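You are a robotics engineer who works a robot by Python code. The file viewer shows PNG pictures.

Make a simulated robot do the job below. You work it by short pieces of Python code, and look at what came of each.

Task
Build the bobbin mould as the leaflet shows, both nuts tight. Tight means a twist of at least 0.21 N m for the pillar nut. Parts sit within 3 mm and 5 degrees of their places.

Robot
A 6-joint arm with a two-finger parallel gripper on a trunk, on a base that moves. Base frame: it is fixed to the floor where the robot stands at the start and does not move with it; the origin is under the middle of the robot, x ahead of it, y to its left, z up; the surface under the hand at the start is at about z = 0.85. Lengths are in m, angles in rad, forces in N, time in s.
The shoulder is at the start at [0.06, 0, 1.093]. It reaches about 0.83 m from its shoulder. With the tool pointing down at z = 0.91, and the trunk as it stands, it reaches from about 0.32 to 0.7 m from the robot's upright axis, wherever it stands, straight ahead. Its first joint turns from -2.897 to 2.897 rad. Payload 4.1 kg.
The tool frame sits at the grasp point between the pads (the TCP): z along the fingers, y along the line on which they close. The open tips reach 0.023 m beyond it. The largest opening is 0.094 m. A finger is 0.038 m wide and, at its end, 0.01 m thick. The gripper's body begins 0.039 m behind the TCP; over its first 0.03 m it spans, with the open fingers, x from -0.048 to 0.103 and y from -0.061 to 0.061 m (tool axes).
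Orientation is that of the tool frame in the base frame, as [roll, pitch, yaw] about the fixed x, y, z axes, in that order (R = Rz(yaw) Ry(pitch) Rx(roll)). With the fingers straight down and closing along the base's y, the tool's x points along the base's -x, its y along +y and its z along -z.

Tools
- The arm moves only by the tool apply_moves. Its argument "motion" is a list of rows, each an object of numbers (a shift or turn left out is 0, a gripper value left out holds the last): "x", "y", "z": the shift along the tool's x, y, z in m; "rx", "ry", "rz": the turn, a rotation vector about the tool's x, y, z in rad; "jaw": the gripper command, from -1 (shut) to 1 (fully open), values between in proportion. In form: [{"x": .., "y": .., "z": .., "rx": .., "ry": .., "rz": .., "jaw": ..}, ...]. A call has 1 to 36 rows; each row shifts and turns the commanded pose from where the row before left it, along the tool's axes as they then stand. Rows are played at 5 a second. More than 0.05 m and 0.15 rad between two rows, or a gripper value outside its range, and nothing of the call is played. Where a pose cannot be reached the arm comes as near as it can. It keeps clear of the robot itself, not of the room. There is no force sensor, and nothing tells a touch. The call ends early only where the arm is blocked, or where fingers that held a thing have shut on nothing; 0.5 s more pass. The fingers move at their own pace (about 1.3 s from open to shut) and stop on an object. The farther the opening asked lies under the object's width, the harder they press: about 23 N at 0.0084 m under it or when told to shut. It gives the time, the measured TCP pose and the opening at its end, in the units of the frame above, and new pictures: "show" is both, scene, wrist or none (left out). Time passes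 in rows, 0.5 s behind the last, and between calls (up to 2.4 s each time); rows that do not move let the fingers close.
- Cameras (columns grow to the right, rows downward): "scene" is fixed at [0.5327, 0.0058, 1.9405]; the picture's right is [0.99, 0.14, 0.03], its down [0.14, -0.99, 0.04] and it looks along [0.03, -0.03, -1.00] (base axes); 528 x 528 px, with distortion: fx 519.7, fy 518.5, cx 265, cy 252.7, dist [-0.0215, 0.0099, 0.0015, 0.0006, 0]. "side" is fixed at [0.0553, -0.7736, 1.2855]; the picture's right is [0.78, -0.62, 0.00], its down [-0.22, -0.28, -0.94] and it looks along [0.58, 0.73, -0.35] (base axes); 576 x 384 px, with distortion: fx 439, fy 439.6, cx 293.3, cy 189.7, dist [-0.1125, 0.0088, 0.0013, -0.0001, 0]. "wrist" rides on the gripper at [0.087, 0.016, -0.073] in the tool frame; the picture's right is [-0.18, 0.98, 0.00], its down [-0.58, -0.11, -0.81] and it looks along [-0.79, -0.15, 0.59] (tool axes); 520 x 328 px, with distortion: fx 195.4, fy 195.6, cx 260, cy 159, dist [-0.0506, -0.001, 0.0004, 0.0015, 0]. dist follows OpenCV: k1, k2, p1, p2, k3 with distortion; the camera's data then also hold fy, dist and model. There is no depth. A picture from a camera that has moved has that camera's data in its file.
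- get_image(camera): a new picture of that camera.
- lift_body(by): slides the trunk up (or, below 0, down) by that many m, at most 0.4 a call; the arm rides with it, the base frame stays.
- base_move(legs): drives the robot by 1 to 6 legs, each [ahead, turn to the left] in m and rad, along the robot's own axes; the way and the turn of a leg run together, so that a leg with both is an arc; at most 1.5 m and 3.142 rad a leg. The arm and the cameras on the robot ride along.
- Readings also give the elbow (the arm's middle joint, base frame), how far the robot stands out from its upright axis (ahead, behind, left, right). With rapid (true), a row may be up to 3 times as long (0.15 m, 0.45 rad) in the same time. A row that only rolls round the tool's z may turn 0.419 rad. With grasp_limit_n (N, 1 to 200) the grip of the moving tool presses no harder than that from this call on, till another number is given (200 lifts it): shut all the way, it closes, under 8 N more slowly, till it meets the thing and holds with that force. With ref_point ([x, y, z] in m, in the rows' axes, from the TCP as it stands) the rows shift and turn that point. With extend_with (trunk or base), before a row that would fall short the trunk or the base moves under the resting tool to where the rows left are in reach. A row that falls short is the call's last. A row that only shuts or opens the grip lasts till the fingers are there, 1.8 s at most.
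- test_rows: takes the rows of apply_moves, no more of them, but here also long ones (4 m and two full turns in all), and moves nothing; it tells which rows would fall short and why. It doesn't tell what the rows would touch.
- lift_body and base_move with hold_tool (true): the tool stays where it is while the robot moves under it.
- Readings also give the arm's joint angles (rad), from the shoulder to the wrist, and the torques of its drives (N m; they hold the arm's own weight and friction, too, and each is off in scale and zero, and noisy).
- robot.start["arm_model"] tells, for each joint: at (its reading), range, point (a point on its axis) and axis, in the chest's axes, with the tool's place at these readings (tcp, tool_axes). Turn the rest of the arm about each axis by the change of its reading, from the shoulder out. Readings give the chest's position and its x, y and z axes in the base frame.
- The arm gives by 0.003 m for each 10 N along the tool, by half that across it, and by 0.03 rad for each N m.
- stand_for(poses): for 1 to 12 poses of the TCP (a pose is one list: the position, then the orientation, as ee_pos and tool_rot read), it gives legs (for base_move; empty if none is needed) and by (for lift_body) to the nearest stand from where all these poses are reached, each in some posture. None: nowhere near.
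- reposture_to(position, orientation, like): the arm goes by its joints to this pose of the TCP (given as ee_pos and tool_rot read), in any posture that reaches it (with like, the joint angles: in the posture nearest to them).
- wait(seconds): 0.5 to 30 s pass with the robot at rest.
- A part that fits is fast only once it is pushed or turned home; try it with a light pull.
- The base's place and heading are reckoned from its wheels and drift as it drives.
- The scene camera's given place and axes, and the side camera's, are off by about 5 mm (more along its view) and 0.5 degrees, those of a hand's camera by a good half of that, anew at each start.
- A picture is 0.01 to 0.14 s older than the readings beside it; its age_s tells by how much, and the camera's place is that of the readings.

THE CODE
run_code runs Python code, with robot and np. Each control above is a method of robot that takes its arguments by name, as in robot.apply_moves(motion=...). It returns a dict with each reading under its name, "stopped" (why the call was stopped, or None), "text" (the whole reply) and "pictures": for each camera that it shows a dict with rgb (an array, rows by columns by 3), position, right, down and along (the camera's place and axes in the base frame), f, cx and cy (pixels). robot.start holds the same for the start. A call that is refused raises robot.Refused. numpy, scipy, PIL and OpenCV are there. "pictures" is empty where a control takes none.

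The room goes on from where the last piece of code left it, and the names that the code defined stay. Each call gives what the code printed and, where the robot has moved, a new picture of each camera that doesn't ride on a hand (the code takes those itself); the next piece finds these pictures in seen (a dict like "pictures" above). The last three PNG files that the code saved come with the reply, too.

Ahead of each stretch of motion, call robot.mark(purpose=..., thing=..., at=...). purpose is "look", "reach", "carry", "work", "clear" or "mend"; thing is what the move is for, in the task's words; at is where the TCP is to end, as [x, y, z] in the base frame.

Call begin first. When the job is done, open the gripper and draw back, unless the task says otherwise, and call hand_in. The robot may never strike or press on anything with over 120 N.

Request:
begin()

```text
The code runs in /workdir/runs/start0.
t: 0.0
ee_pos: [0.4761, 0.0239, 1.213]
tool_rot: [-3.141, 0.0, 3.14]
opening: 0.094
joint angles: [-0.056, 0.138, 0.0, 1.562, 0.0, 1.442, 0.058]
joint torques: [0.6, -14.92, 1.14, -10.48, 0.12, -0.01, 0.04]
elbow: [0.1381, 0.001, 1.3982]
trunk travel left (down, up): [-0.523, 0.067]
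robot x, y, heading: [0.0003, -0.0014, -0.002]
stands out: [0.525, 0.255, 0.268, 0.268]
chest position: [-0.0001, -0.0003, 1.0927]
chest axes: [[1.0, 0.0, 0.0], [0.0, 1.0, -0.0001], [0.0, 0.0001, 1.0]]
at 0 s; pictures: scene, side
```

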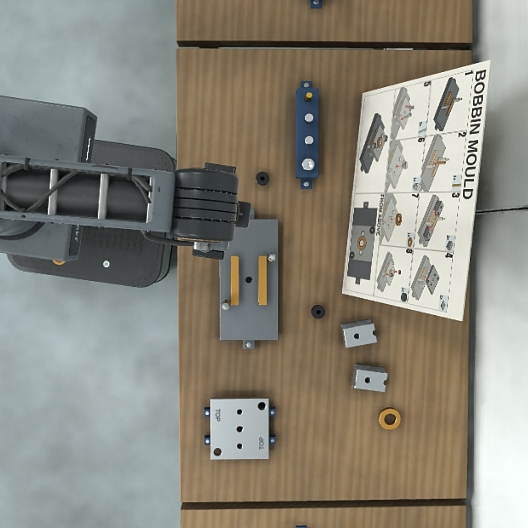

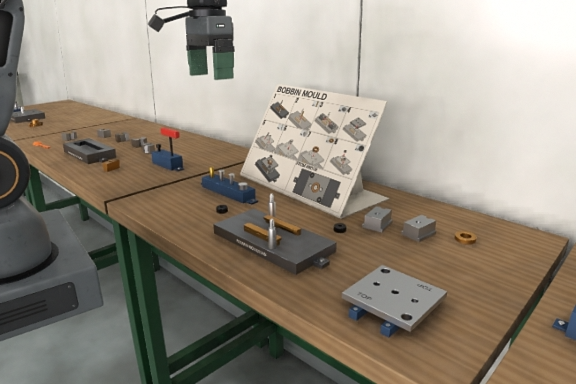

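```python
from PIL import Image
import cv2
print(robot.start.keys())
print(robot.start['arm_model'])
print(robot.start['text'])
P={}
for c in ['scene','side','wrist']:
    r=robot.get_image(camera=c)
    P[c]=r['pictures'][c]
    print({k:v for k,v in P[c].items() if k!='rgb'})
def save(a,name,scale=1,box=None):
    im=Image.fromarray(a)
    if box: im=im.crop(box)
    im=im.resize((int(im.width*scale),int(im.height*scale)),Image.LANCZOS)
    im.save(name)
    return im
save(np.ascontiguousarray(np.rot90(P['scene']['rgb'][50:330,330:500])),'a.png',5)
save(P['side']['rgb'],'b.png',6,(230,75,400,225))
save(P['wrist']['rgb'],'c.png',2)
```

```text
dict_keys(['stopped', 'text', 't', 'ee_pos', 'tool_rot', 'opening', 'joint angles', 'joint torques', 'elbow', 'trunk travel left (down, up)', 'robot x, y, heading', 'stands out', 'chest position', 'chest axes', 'pictures', 'arm_model'])
{'at': [-0.05655, 0.13771, 0.0, 1.56207, -0.00017, 1.44164, 0.05672], 'range': [[-2.86234, 2.86234], [-1.46608, 2.05949], [0.0, 0.0], [0.03491, 2.56563], [-2.86234, 2.86234], [-2.00713, 2.00713], [-3.00197, 3.00197]], 'point': [[0.06, -0.0001, -0.1608], [0.06, -0.0001, 0.0001], [0.0728, 0.0007, 0.0928], [0.1386, 0.0044, 0.3043], [0.25, 0.0107, 0.3264], [0.4768, 0.0235, 0.2969], [0.4768, 0.0235, 0.2269]], 'axis': [[0.0, 0.0001, -1.0], [-0.0565, 0.9984, 0.0001], [0.0, 0.0, 0.0], [-0.0565, 0.9984, 0.0001], [0.9901, 0.056, -0.1287], [-0.0565, 0.9984, 0.0], [0.0001, 0.0, -1.0]], 'slides': [False, False, False, False, False, False, False], 'tcp': [0.4768, 0.0235, 0.1199], 'tool_axes': [[-1.0, 0.0003, -0.0001], [0.0003, 1.0, 0.0], [0.0001, 0.0, -1.0]]}
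t: 0.0
ee_pos: [0.4761, 0.0239, 1.213]
tool_rot: [-3.141, 0.0, 3.14]
opening: 0.094
joint angles: [-0.056, 0.138, 0.0, 1.562, 0.0, 1.442, 0.058]
joint torques: [0.6, -14.92, 1.14, -10.48, 0.12, -0.01, 0.04]
elbow: [0.1381, 0.001, 1.3982]
trunk travel left (down, up): [-0.523, 0.067]
robot x, y, heading: [0.0003, -0.0014, -0.002]
stands out: [0.525, 0.255, 0.268, 0.268]
chest position: [-0.0001, -0.0003, 1.0927]
chest axes: [[1.0, 0.0, 0.0], [0.0, 1.0, -0.0001], [0.0, 0.0001, 1.0]]
{'position': array([0.5327, 0.0058, 1.9405]), 'right': array([0.9891, 0.1449, 0.0261]), 'down': array([ 0.144 , -0.9889,  0.0355]), 'along': array([ 0.0309, -0.0314, -0.999 ]), 'f': 519.7, 'cx': 265.0, 'cy': 252.7, 'fy': 518.5, 'dist': array([-0.0215,  0.0099,  0.0015,  0.0006,  0.    ]), 'model': 'radial', 'age_s': 0.088}
{'position': array([ 0.0553, -0.7736,  1.2855]), 'right': array([ 0.784 , -0.6208,  0.    ]), 'down': array([-0.2188, -0.2763, -0.9358]), 'along': array([ 0.581 ,  0.7337, -0.3525]), 'f': 439.0, 'cx': 293.3, 'cy': 189.7, 'fy': 439.6, 'dist': array([-1.125e-01,  8.800e-03,  1.300e-03, -1.000e-04,  0.000e+00]), 'model': 'radial', 'age_s': 0.107}
{'position': array([0.3894, 0.0402, 1.2855]), 'right': array([0.1852, 0.9828, 0.    ]), 'down': array([ 0.5818, -0.1096,  0.8059]), 'along': array([ 0.7919, -0.1493, -0.592 ]), 'f': 195.4, 'cx': 260.0, 'cy': 159.0, 'fy': 195.6, 'dist': array([-0.0506, -0.001 ,  0.0004,  0.0015,  0.    ]), 'model': 'radial', 'age_s': 0.033}
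at 0 s; pictures: a.png, b.png, c.png
```

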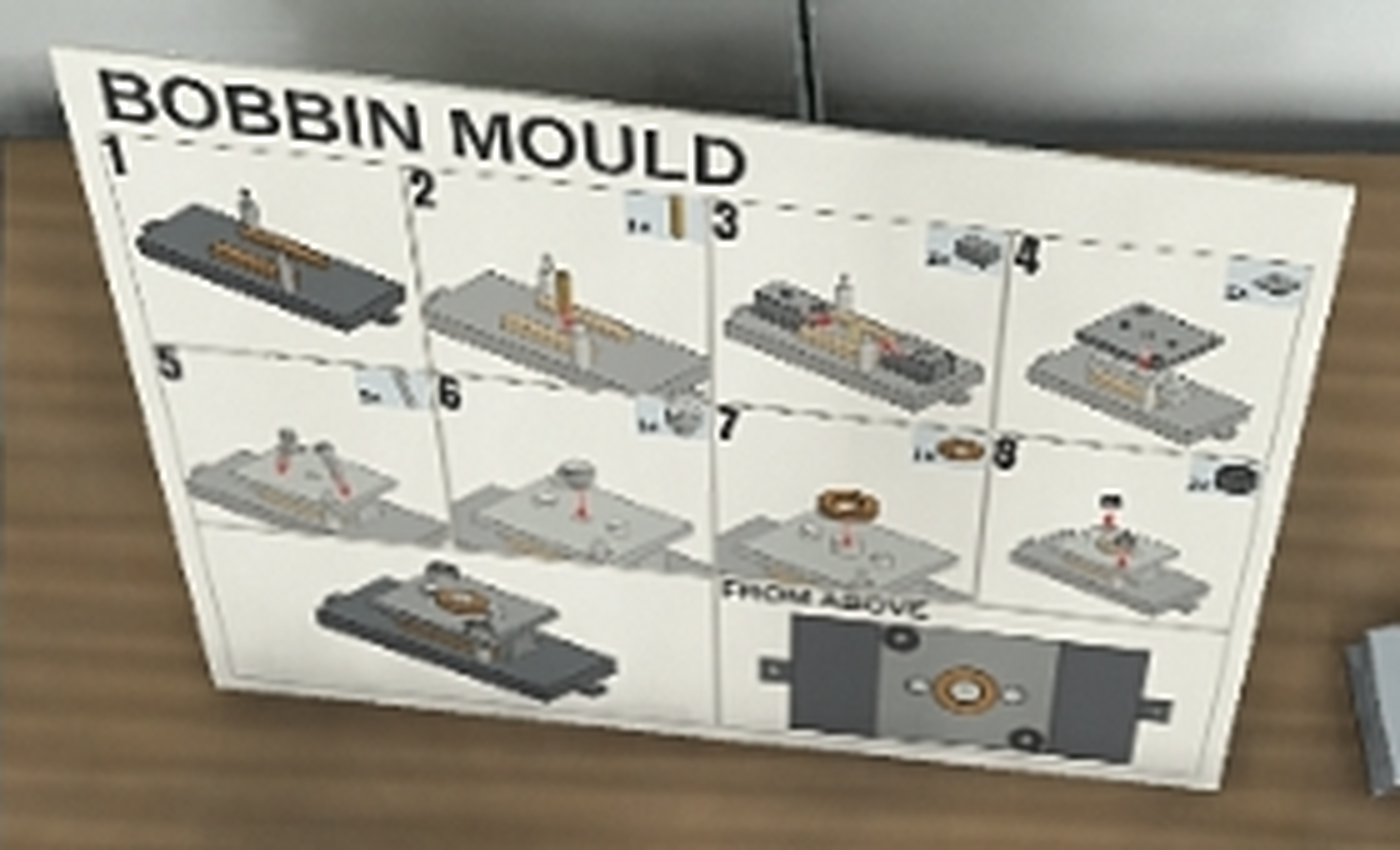

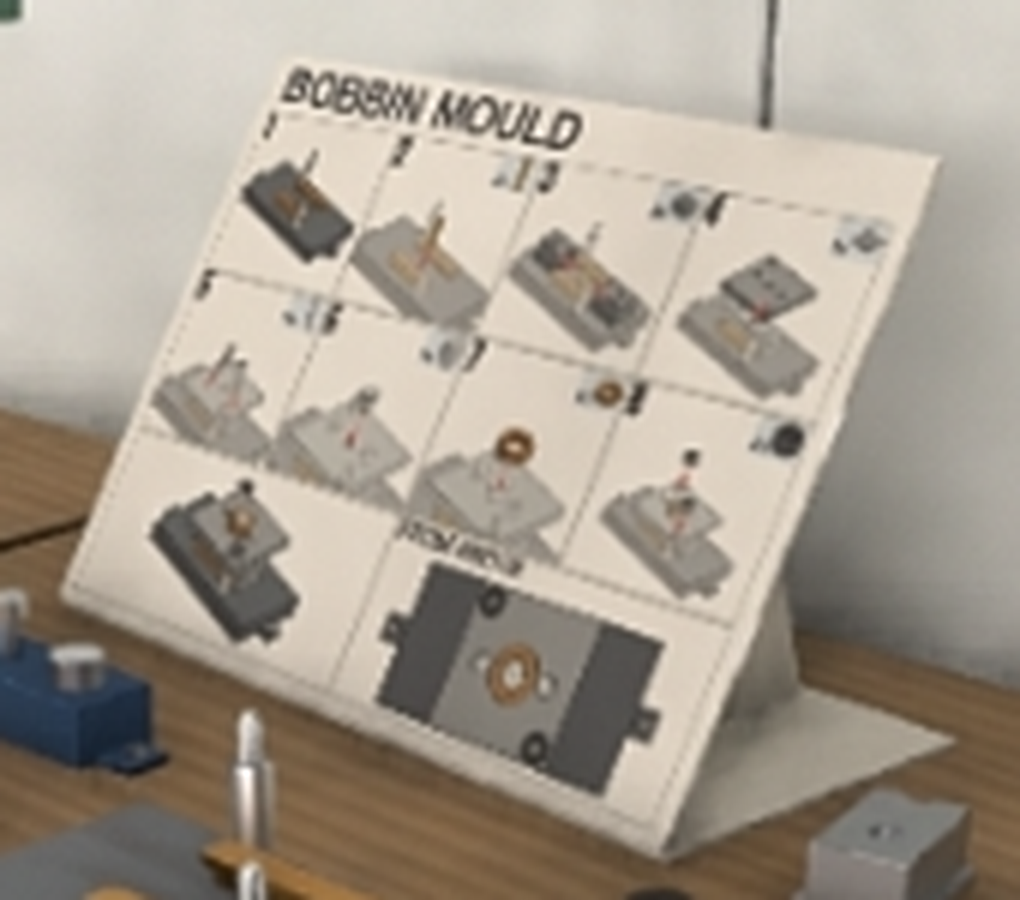

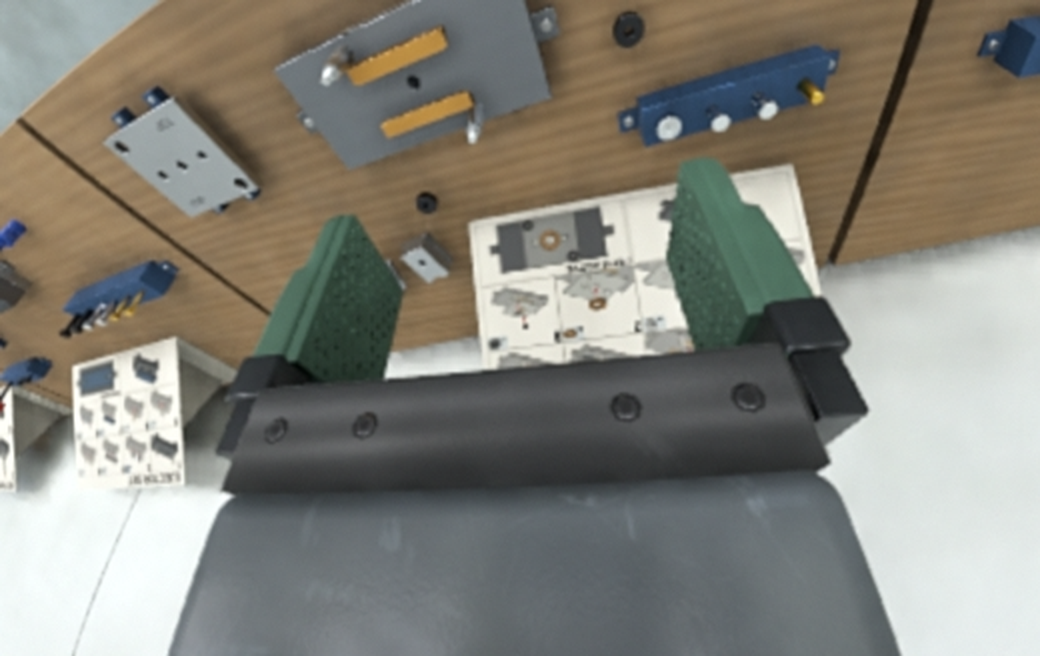

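```python
def grab(c,n=6):
    acc=None
    for i in range(n):
        p=robot.get_image(camera=c)['pictures'][c]
        a=p['rgb'].astype(float)
        acc=a if acc is None else acc+a
    p=dict(p); p['rgb']=(acc/n).round().clip(0,255).astype(np.uint8)
    return p
P0={c:grab(c,10) for c in ['scene','side','wrist']}
print(np.abs(P0['scene']['rgb'].astype(float)-P['scene']['rgb']).mean())
save(P0['scene']['rgb'],'a.png',5,(190,200,420,480))
save(P0['side']['rgb'],'b.png',7,(190,155,360,285))
save(P0['side']['rgb'],'c.png',7,(325,195,490,345))
```

```text
0.6152457338536884
at 0 s; pictures: a.png, b.png, c.png
```

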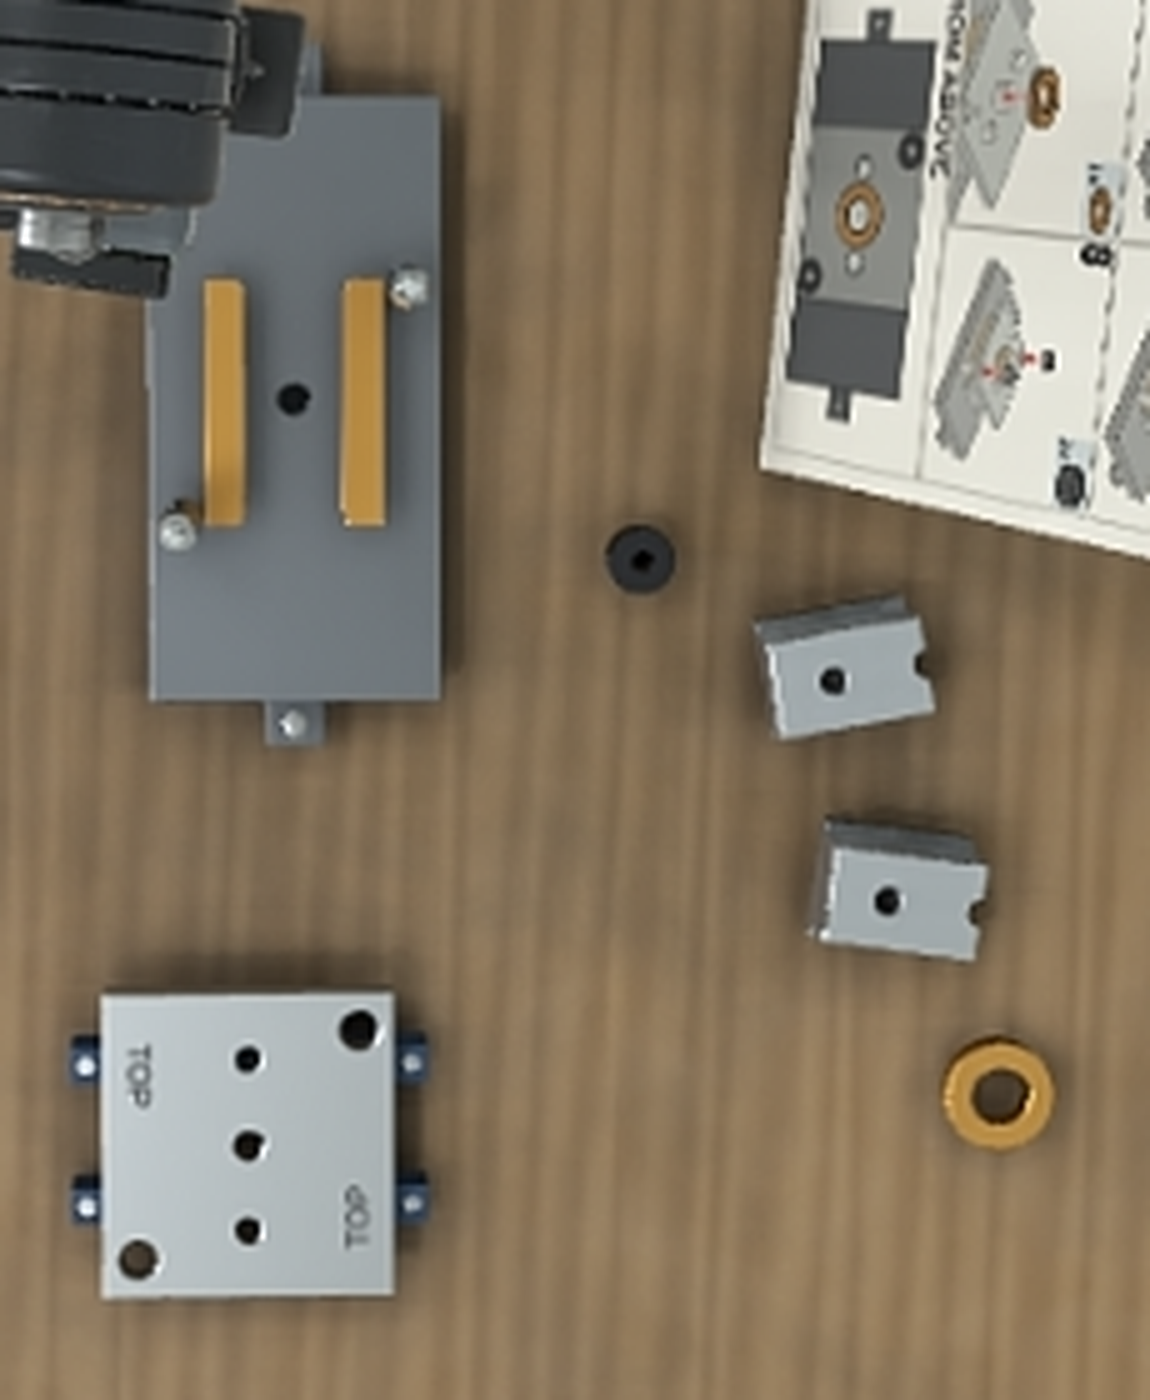

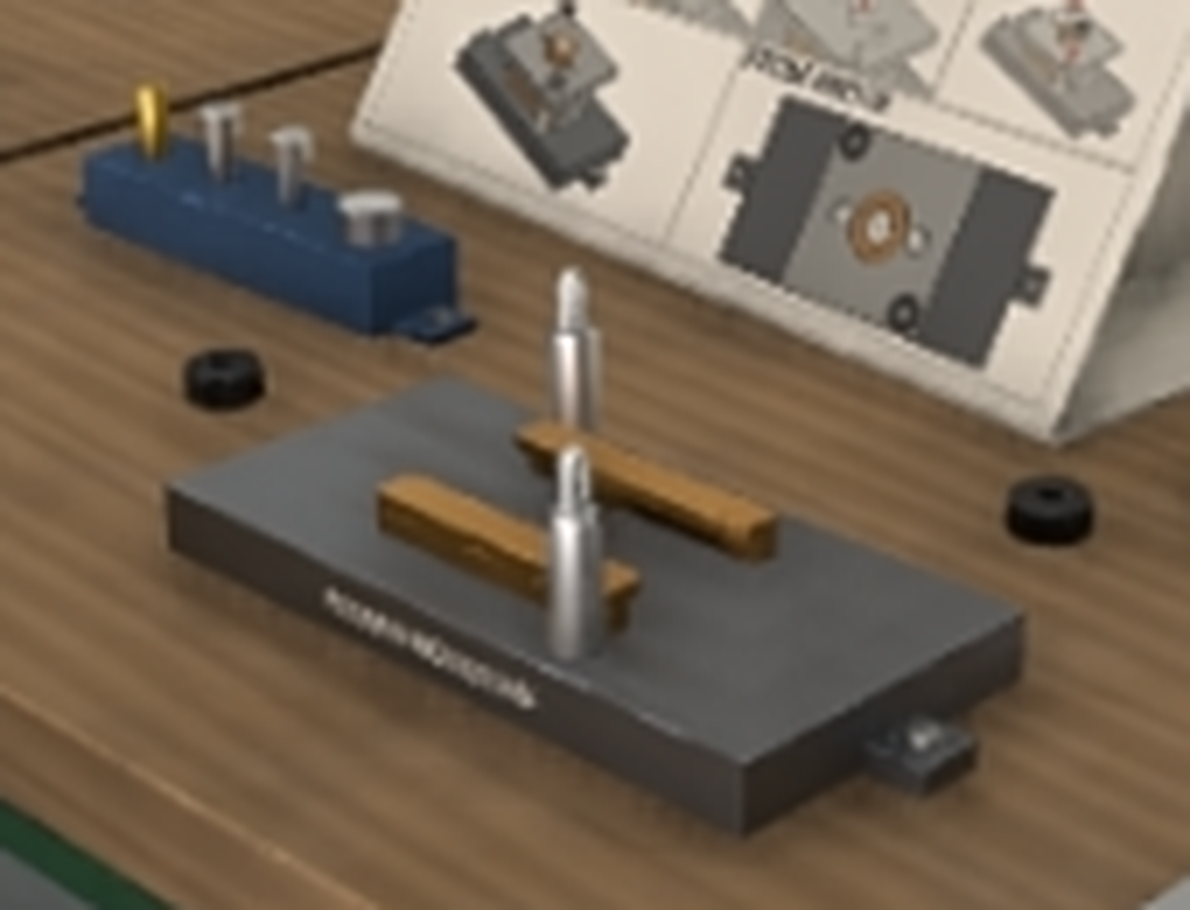

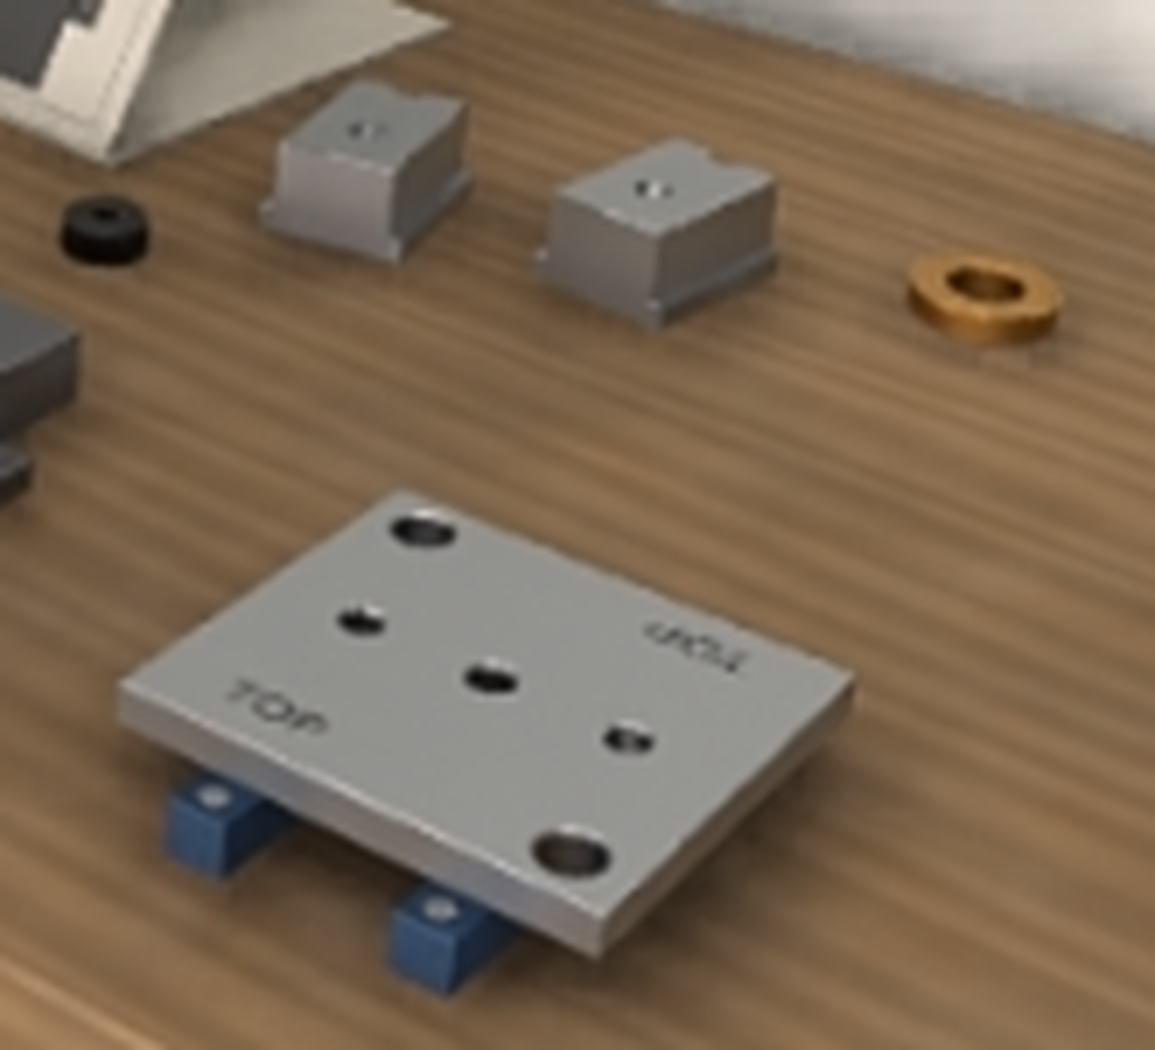

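```python
from scipy.spatial.transform import Rotation as Rot
from scipy.optimize import least_squares
np.set_printoptions(precision=4,suppress=True,linewidth=150)
def K(p): return np.array([[p['f'],0,p['cx']],[0,p.get('fy',p['f']),p['cy']],[0,0,1.]])
def Rc(p):
    M=np.array([p['right'],p['down'],p['along']],float)
    U,s,Vt=np.linalg.svd(M); return U@Vt
def proj(p,X):
    X=np.atleast_2d(X).astype(float)
    Y=(X-p['position'])@Rc(p).T
    x=Y[:,0]/Y[:,2];y=Y[:,1]/Y[:,2]
    k1,k2,p1,p2,k3=p['dist']; r2=x*x+y*y
    d=1+k1*r2+k2*r2*r2+k3*r2**3
    xd=x*d+2*p1*x*y+p2*(r2+2*x*x); yd=y*d+p1*(r2+2*y*y)+2*p2*x*y
    return np.c_[p['f']*xd+p['cx'],p['fy']*yd+p['cy']]
def ray(p,uv):
    n=cv2.undistortPointsIter(np.array(uv,float).reshape(-1,1,2),K(p),np.array(p['dist']),None,None,(3,100,1e-10)).reshape(2)
    d=Rc(p).T@np.array([n[0],n[1],1]); return d/np.linalg.norm(d)
def onz(p,uv,z):
    d=ray(p,uv); return p['position']+d*(z-p['position'][2])/d[2]
def tri(obs):
    A=np.zeros((3,3));b=np.zeros(3)
    for p,uv in obs:
        d=ray(p,uv);M=np.eye(3)-np.outer(d,d);A+=M;b+=M@p['position']
    X=np.linalg.solve(A,b)
    return X,[ (proj(p,X)[0]-uv).round(1) for p,uv in obs]
def un(u,v,scale,box): return np.array([box[0]+u/scale-0.5,box[1]+v/scale-0.5])
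S=lambda u,v:un(u,v,5,(190,200)); B=lambda u,v:un(u,v,7,(190,155)); C=lambda u,v:un(u,v,7,(325,195))
sc,sd,wr=P0['scene'],P0['side'],P0['wrist']
pts={'base_nr':(S(151,699),B(745,765)),'base_fr':(S(440,699),B(1025,615)),'base_fl':(S(439,97),B(450,372)),
'pil_n':(S(176,532),B(573,448)),'pil_f':(S(409,289),B(572,268)),
'top_nl':(S(102,994),C(118,686)),'top_fl':(S(394,992),C(402,487)),'top_fr':(S(394,1295),C(855,677)),'top_nr':(S(103,1297),C(602,918)),
'top_c':(S(249,1145),C(491,677)),'top_hf':(S(359,1030),C(423,528)),'top_hn':(S(138,1260),C(571,852)),'top_al':(S(248,1059),C(361,620)),'top_ar':(S(249,1231),C(628,738)),
'ring':(S(1000,1096),C(985,283)),'nut1':(S(642,560),C(105,214)),'s1h':(S(833,681),C(367,129)),'s2h':(S(887,902),C(653,188)),
'rail_n_l':(S(206,280),B(378,487)),'rail_f_r':(S(385,525),B(776,515))}
for k,(a,b) in pts.items():
    print(k,*tri([(sc,a),(sd,b)]))
# leaflet rectify
src=np.array([[490.5,60.5],[463,321],[342.5,294],[362.5,93]],np.float32)-0.5
W,H=1680,1188
Hm=cv2.getPerspectiveTransform(src,np.array([[0,0],[W,0],[W,H],[0,H]],np.float32))
Image.fromarray(cv2.warpPerspective(sc['rgb'],Hm,(W,H),flags=cv2.INTER_LANCZOS4)).save('a.png')
save(sc['rgb'],'b.png',8,(245,70,335,200))
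save(wr['rgb'],'c.png',4,(40,0,430,150))
```

```text
base_nr [ 0.4996 -0.2193  0.8715] [array([0.2, 0.2]), array([-0.4,  0. ])]
base_fr [ 0.6178 -0.2025  0.8709] [array([0.1, 0.1]), array([-0.2,  0. ])]
base_fl [0.5812 0.0443 0.8751] [array([0.3, 0.3]), array([-0.3,  0. ])]
pil_n [ 0.502  -0.1399  0.9345] [array([0.3, 0.3]), array([-0.4,  0. ])]
pil_f [ 0.578  -0.0333  0.9374] [array([0.4, 0.4]), array([-0.5,  0. ])]
top_nl [ 0.4967 -0.3432  0.8748] [array([0.1, 0.1]), array([-0.1,  0. ])]
top_fl [ 0.6166 -0.3256  0.8764] [array([0.2, 0.3]), array([-0.3,  0.1])]
top_fr [ 0.635  -0.4527  0.8749] [array([0.1, 0.1]), array([-0.1,  0. ])]
top_nr [ 0.5152 -0.4701  0.8748] [array([0.1, 0.2]), array([-0.3,  0.1])]
top_c [ 0.5661 -0.3976  0.8761] [array([0.1, 0.2]), array([-0.3,  0.1])]
top_hf [ 0.6044 -0.3432  0.8768] [array([0.2, 0.2]), array([-0.3,  0.1])]
top_hn [ 0.5273 -0.4522  0.8756] [array([0.1, 0.2]), array([-0.3,  0.1])]
top_al [ 0.5605 -0.3616  0.8763] [array([0.1, 0.2]), array([-0.2,  0. ])]
top_ar [ 0.5713 -0.4337  0.8758] [array([0.1, 0.2]), array([-0.3,  0.1])]
ring [ 0.8797 -0.3404  0.8588] [array([0.2, 0.3]), array([-0.3,  0.1])]
nut1 [ 0.6938 -0.1344  0.8622] [array([0.2, 0.2]), array([-0.2,  0. ])]
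s1h [ 0.7768 -0.1706  0.8817] [array([0.2, 0.3]), array([-0.3,  0.1])]
s2h [ 0.813  -0.2587  0.8817] [array([0.2, 0.3]), array([-0.3,  0.1])]
rail_n_l [ 0.4978 -0.0431  0.8882] [array([0.2, 0.2]), array([-0.2,  0. ])]
rail_f_r [ 0.5833 -0.1313  0.8867] [array([-0.2, -0.2]), array([ 0.2, -0. ])]
at 0 s; pictures: a.png, b.png, c.png
```

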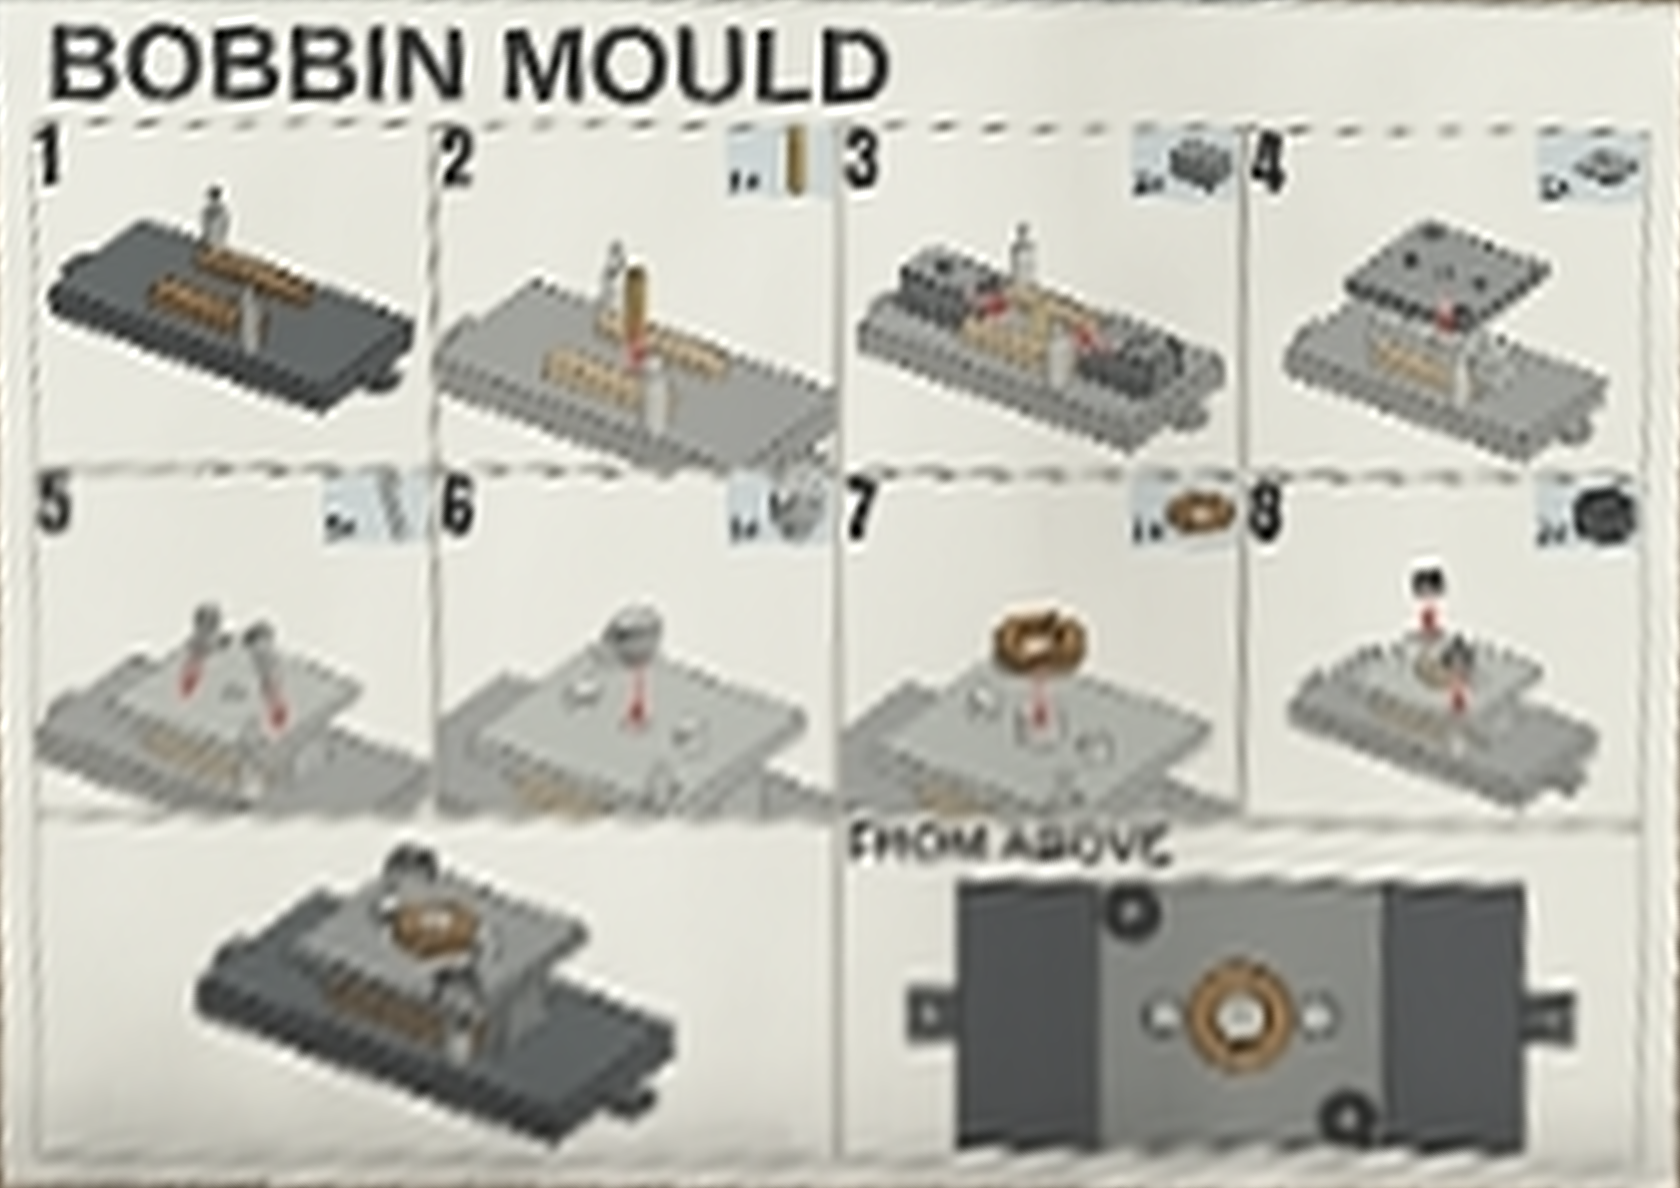

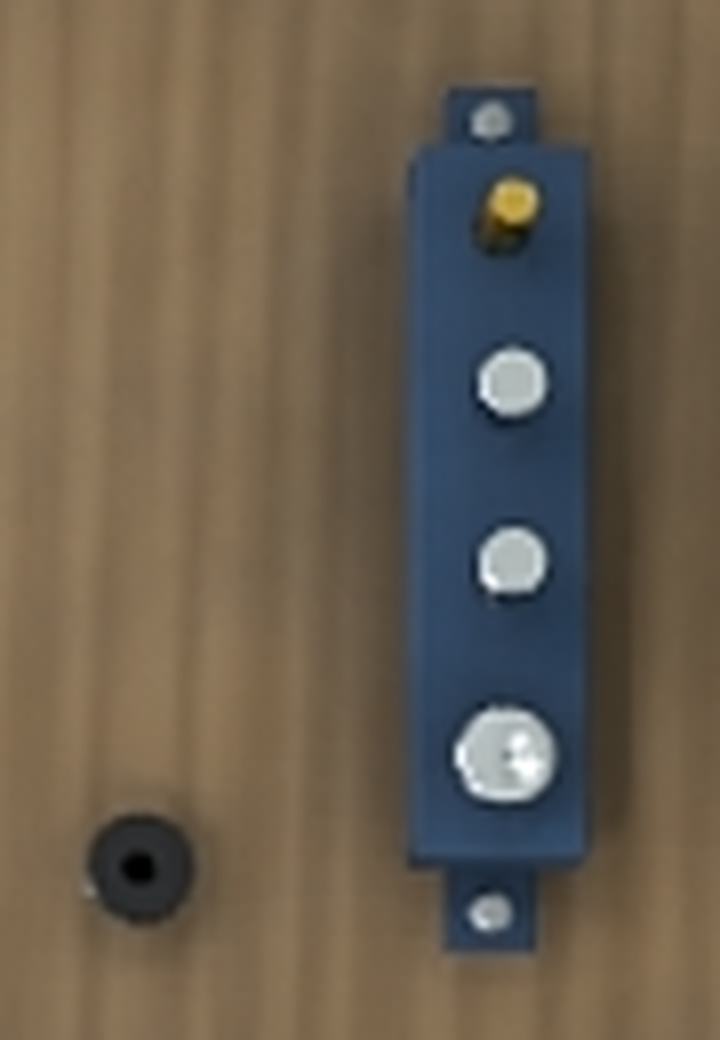

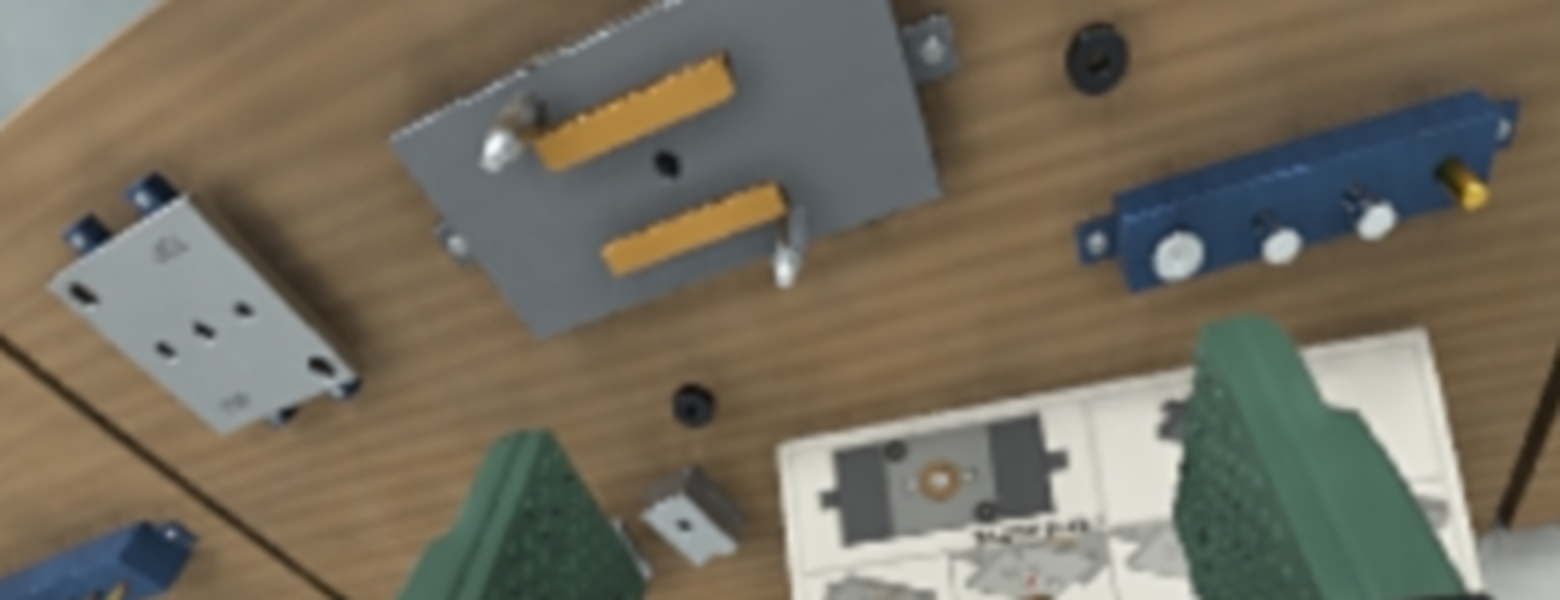

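```python
import time
save(sd['rgb'],'a.png',9,(135,0,265,95))
save(sd['rgb'],'b.png',3.5,(0,0,330,384))
save(sc['rgb'],'c.png',4.5,(0,80,280,310))
for uv in [(176.5,60),(178,280),(181,490)]:
    print(onz(sc,uv,0.85))
R8=lambda u,v:un(u,v,8,(245,70)); W4=lambda u,v:un(u,v,4,(40,0))
for k,(a,b,c) in {'core':(R8(514,201),B(149,90),W4(1473,196)),'ap1':(R8(512,382),B(219,109),W4(1375,221)),'ap2':(R8(512,561),B(289,134),W4(1281,246)),'bush':(R8(505,754),B(371,202),W4(1178,256)),'nut2':(R8(139,868),B(224,362),W4(1098,61))}.items():
    print(k,*tri([(sc,a),(sd,b)]),*tri([(sc,a),(sd,b),(wr,c)]))
print(robot.start['ee_pos'],robot.start['tool_rot'],robot.start['joint angles'])
print([m for m in dir(robot) if not m.startswith('_')])
```

```text
[0.3266 0.3419 0.85  ]
[ 0.3942 -0.1115  0.85  ]
[ 0.4625 -0.5562  0.85  ]
core [0.6046 0.296  0.9088] [array([-0., -0.]), array([0., 0.])] [0.6031 0.2928 0.9069] [array([-1.2,  1.7]), array([0.1, 1. ]), array([2.8, 1.6])]
ap1 [0.611  0.251  0.9109] [array([0.2, 0.1]), array([-0.2,  0. ])] [0.6089 0.2475 0.909 ] [array([-1.3,  1.9]), array([-0.2,  1.1]), array([2.7, 2. ])]
ap2 [0.6173 0.2075 0.9105] [array([0.1, 0.1]), array([-0.1,  0. ])] [0.615  0.2039 0.909 ] [array([-1.4,  1.9]), array([-0.1,  1.1]), array([2.6, 2. ])]
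bush [0.6246 0.1624 0.8939] [array([0.3, 0.3]), array([-0.3,  0. ])] [0.6217 0.1583 0.8927] [array([-1.4,  2.1]), array([-0.4,  1.1]), array([2.5, 2.1])]
nut2 [0.5377 0.1238 0.864 ] [array([0.2, 0.2]), array([-0.2,  0. ])] [0.5344 0.1197 0.864 ] [array([-1.6,  1.9]), array([-0.6,  0.8]), array([2.5, 2.6])]
[0.4761, 0.0239, 1.213] [-3.141, 0.0, 3.14] [-0.056, 0.138, 0.0, 1.562, 0.0, 1.442, 0.058]
['Refused', 'start']
at 0 s; pictures: a.png, b.png, c.png
```

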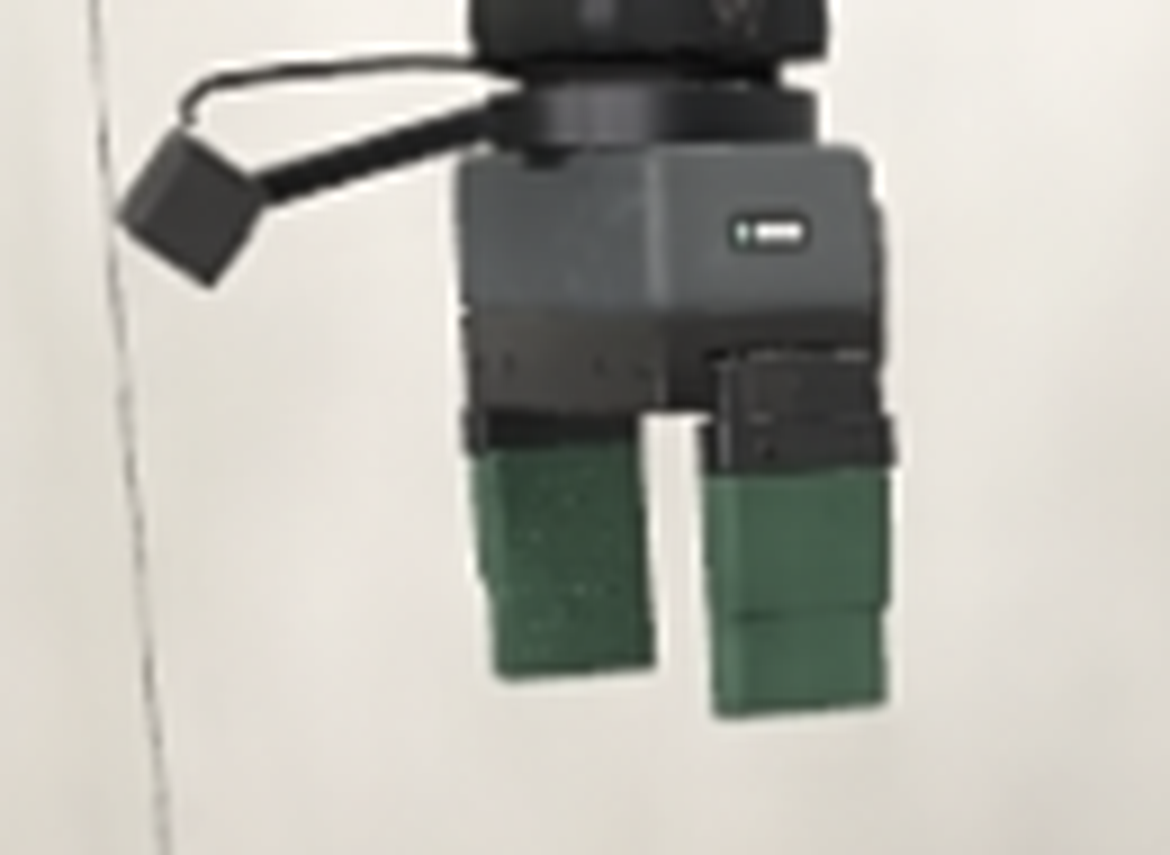

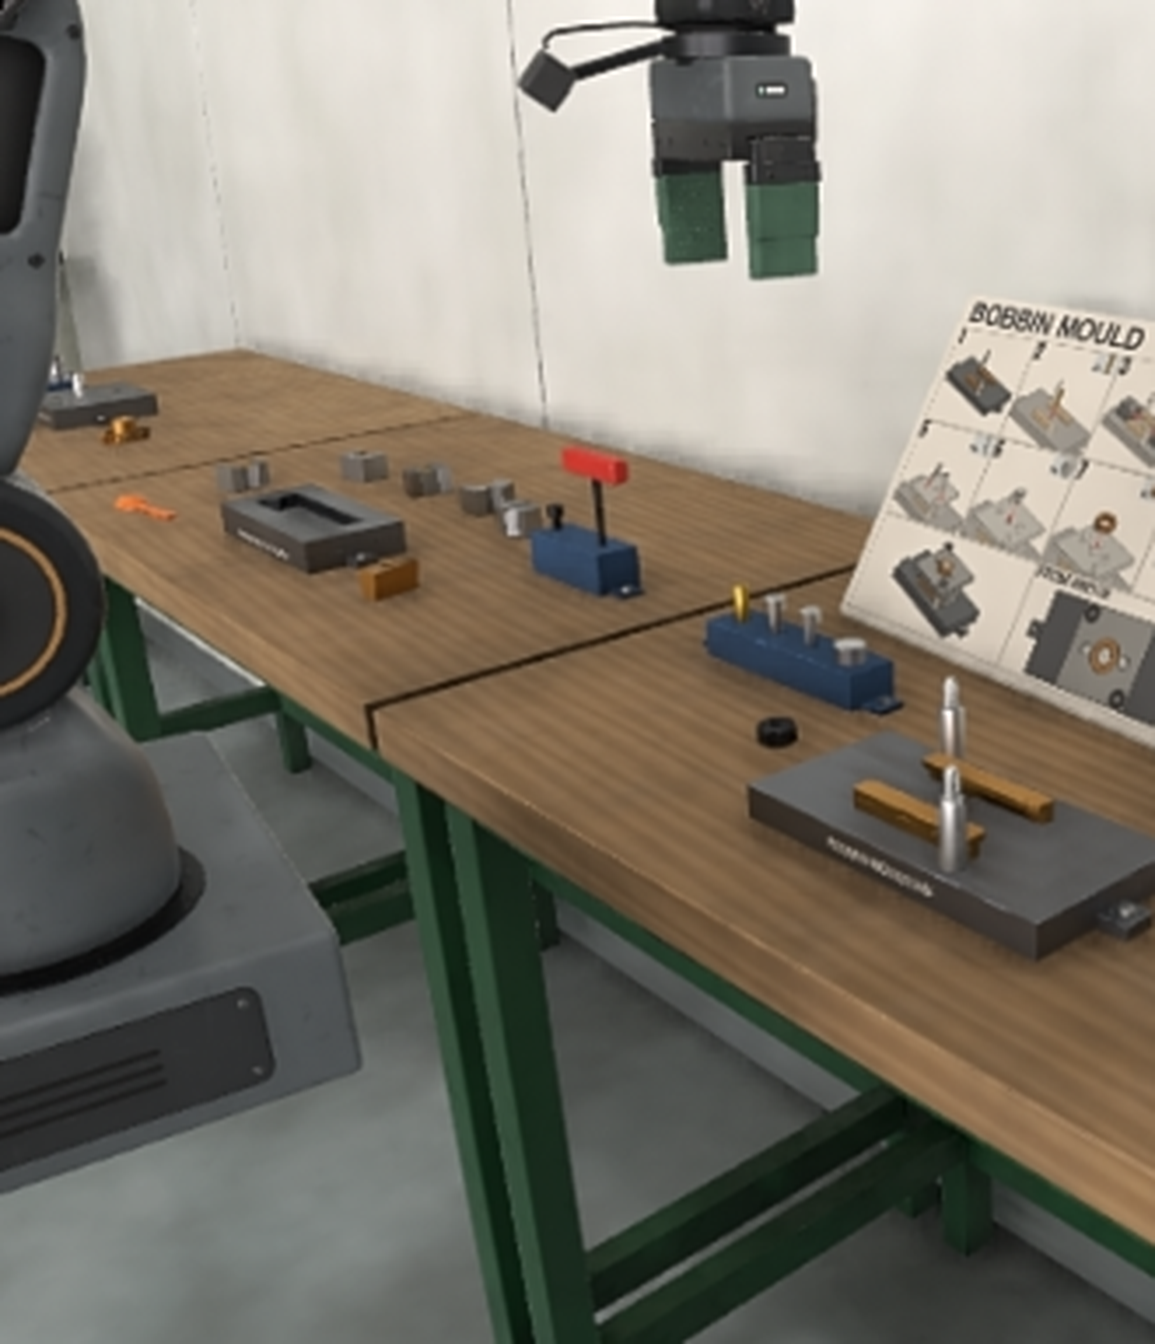

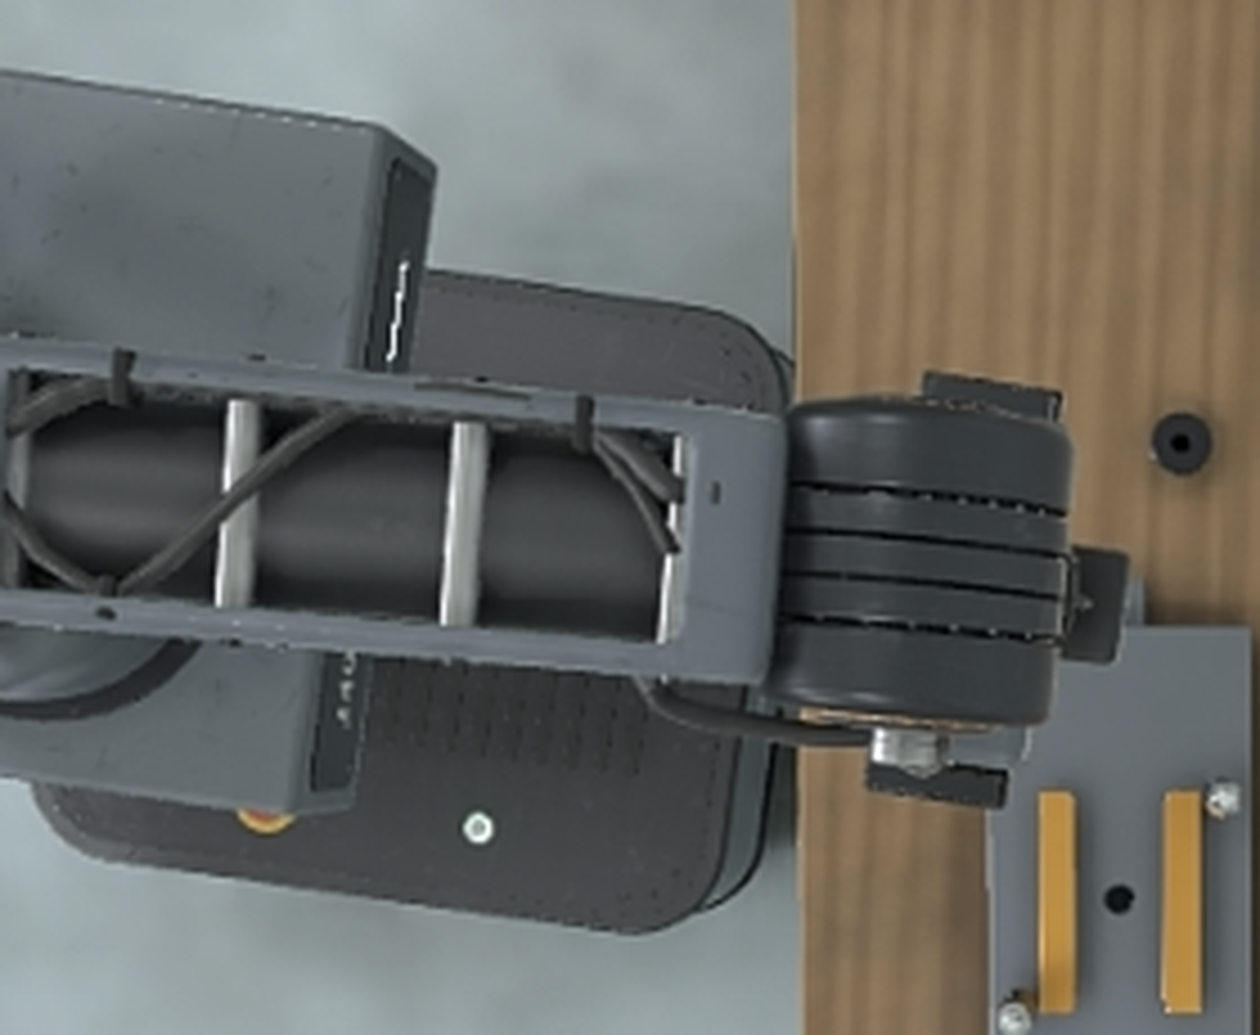

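```python
from scipy.spatial.transform import Slerp
from PIL import ImageDraw
AM=robot.start['arm_model']
def rv(v): return Rot.from_rotvec(v).as_matrix()
def lg(R): return Rot.from_matrix(R).as_rotvec()
def Rz(a): return rv([0,0,a])
RD=np.diag([-1.,1,-1])
def Rdown(deg): return Rz(np.radians(deg))@RD
def fk(q,allp=False):
    R=np.eye(3);t=np.zeros(3);out=[]
    for i in range(7):
        a=np.array(AM['axis'][i]);p=np.array(AM['point'][i])
        if np.linalg.norm(a)<.5: out.append((R@p+t,a));continue
        a=a/np.linalg.norm(a)
        out.append((R@p+t,R@a))
        Ri=rv(a*(q[i]-AM['at'][i])); t=R@(p-Ri@p)+t; R=R@Ri
    res=(R@np.array(AM['tcp'])+t, R@np.array(AM['tool_axes']).T)
    return res+(out,) if allp else res
def ik(p,R,q0):
    idx=[0,1,3,4,5,6];q0=np.array(q0,float)
    def f(x):
        q=np.zeros(7);q[idx]=x;a,b=fk(q);return np.r_[a-p,0.2*lg(b@R.T)]
    s=least_squares(f,q0[idx]);q=np.zeros(7);q[idx]=s.x
    rg=np.array(AM['range']);ok=np.all(q>=rg[:,0]-1e-9)&np.all(q<=rg[:,1]+1e-9)&(s.cost<1e-8)
    return q,ok
def pose(r): return np.array(r['ee_pos']),Rot.from_euler('xyz',r['tool_rot']).as_matrix()
CMD=[np.array([0.4765,0.0237,1.2128]),RD.copy(),0.094]
LAST=[robot.start]; LOG=[]
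def jaw(w): return float(np.clip(w/0.047-1,-1,1))
def plan(wps,v=0.2,w=0.65,blend=0.03,acc=0.5,start=None):
    """wps: list of (p,R[,opening[,speed]]) -> list of poses sampled at 5 Hz"""
    st=start or CMD
    Ps=[st[0]];Rs=[st[1]];Js=[st[2]];Vs=[v]
    for x in wps:
        Ps.append(np.array(x[0],float));Rs.append(Rs[-1] if len(x)<2 or x[1] is None else x[1])
        Js.append(Js[-1] if len(x)<3 or x[2] is None else x[2]);Vs.append(x[3] if len(x)>3 else v)
    dt=0.01;T=[0]
    for i in range(1,len(Ps)):
        T.append(T[-1]+max(np.linalg.norm(Ps[i]-Ps[i-1])/Vs[i],np.linalg.norm(lg(Rs[i]@Rs[i-1].T))/w,0.02))
    T=np.array(T);sm=acc
    n=int(np.ceil((T[-1]+sm)/0.2-1e-6));T*= (n*0.2-sm)/T[-1]
    sl=Slerp(T,Rot.from_matrix(Rs));Ps=np.array(Ps);out=[]
    for k in range(1,n+1):
        ts=np.clip(k*0.2-np.linspace(0,sm,21),0,T[-1])
        p=np.array([np.interp(ts,T,Ps[:,j]).mean() for j in range(3)])
        out.append((p,sl(ts).mean().as_matrix(),float(np.interp(ts[0],T,Js))))
    return out
def torows(ps,start=None):
    st=start or CMD
    p,R,j=st;rows=[]
    for p2,R2,j2 in ps:
        d=R.T@(p2-p);a=lg(R.T@R2)
        row=dict(zip(['x','y','z','rx','ry','rz'],[round(float(x),7) for x in np.r_[d,a]]))
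        if abs(j2-j)>1e-9: row['jaw']=jaw(j2)
        rows.append(row);p,R,j=p2,R2,j2
    return rows
def report(r,quiet=False):
    LAST[0]=r;p,R=pose(r)
    LOG.append(dict(cmd=(CMD[0].copy(),CMD[1].copy(),CMD[2]),r={k:v for k,v in r.items() if k!='pictures'}))
    if not quiet or r['stopped']:
        print('t',r['t'],'pos',p,'err mm',((p-CMD[0])*1e3).round(1),'rot mrad',(lg(R@CMD[1].T)*1e3).round(1),'open',r['opening'],'stopped',r['stopped'])
        print('   q',r['joint angles'],'tau',r['joint torques'],'chest z',r['chest position'][2])
    if r['stopped']: print(r['text'])
def play(ps,quiet=False,**kw):
    r=None
    for i in range(0,len(ps),36):
        part=ps[i:i+36];r=robot.apply_moves(motion=torows(part),**kw)
        CMD[:]=[part[-1][0].copy(),part[-1][1].copy(),part[-1][2]]
        report(r,quiet)
        if r['stopped']: break
    return r
def go(wps,v=0.2,w=0.65,acc=0.5,**kw): return play(plan(wps,v,w,acc=acc),**kw)
def test(wps,**kw):
    ps=plan(wps,**kw)
    if len(ps)>36: ps=ps[::-2][::-1]
    r=robot.test_rows(motion=torows(ps));print(len(ps),r['text'])
def grip(wd,**kw):
    r=robot.apply_moves(motion=[{'jaw':jaw(wd)}],**kw);CMD[2]=wd;report(r);return r
V=[]
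def snap(name,cams=('wrist',),n=4):
    d={c:grab(c,n) for c in cams};d.update(name=name,pose=pose(LAST[0]),cmd=(CMD[0].copy(),CMD[1].copy()),open=LAST[0]['opening'],r={k:v for k,v in LAST[0].items() if k!='pictures'},stand=STAND[0])
    V.append(d);return d
STAND=[0]
snap('start',('wrist','scene','side'),8)
Bb=lambda u,v:un(u,v,3.5,(0,0)); Cc=lambda u,v:un(u,v,4.5,(0,80))
print('chest FR top',*tri([(sc,Cc(300,808)),(sd,Bb(333,930))]))
print('chest FR bot',*tri([(sc,Cc(352,805)),(sd,Bb(360,1070))]))
print('chest FL top',*tri([(sc,Cc(383,127)),(sd,Bb(212,732))]))
print(robot.test_rows(motion=torows([(np.array([0.6,0.29,0.92]),Rdown(8.4),0.094)]))['text'])
```

```text
chest FR top [ 0.1811 -0.0935  0.9235] [array([-0.8, -0.3]), array([1. , 0.1])]
chest FR bot [ 0.1794 -0.0964  0.8475] [array([-0.4, -0.2]), array([0.5, 0. ])]
chest FL top [0.1817 0.2006 0.9256] [array([1.3, 0.6]), array([-1.3, -0.2])]
every row is in reach
at 0 s; pictures: scene, side
```

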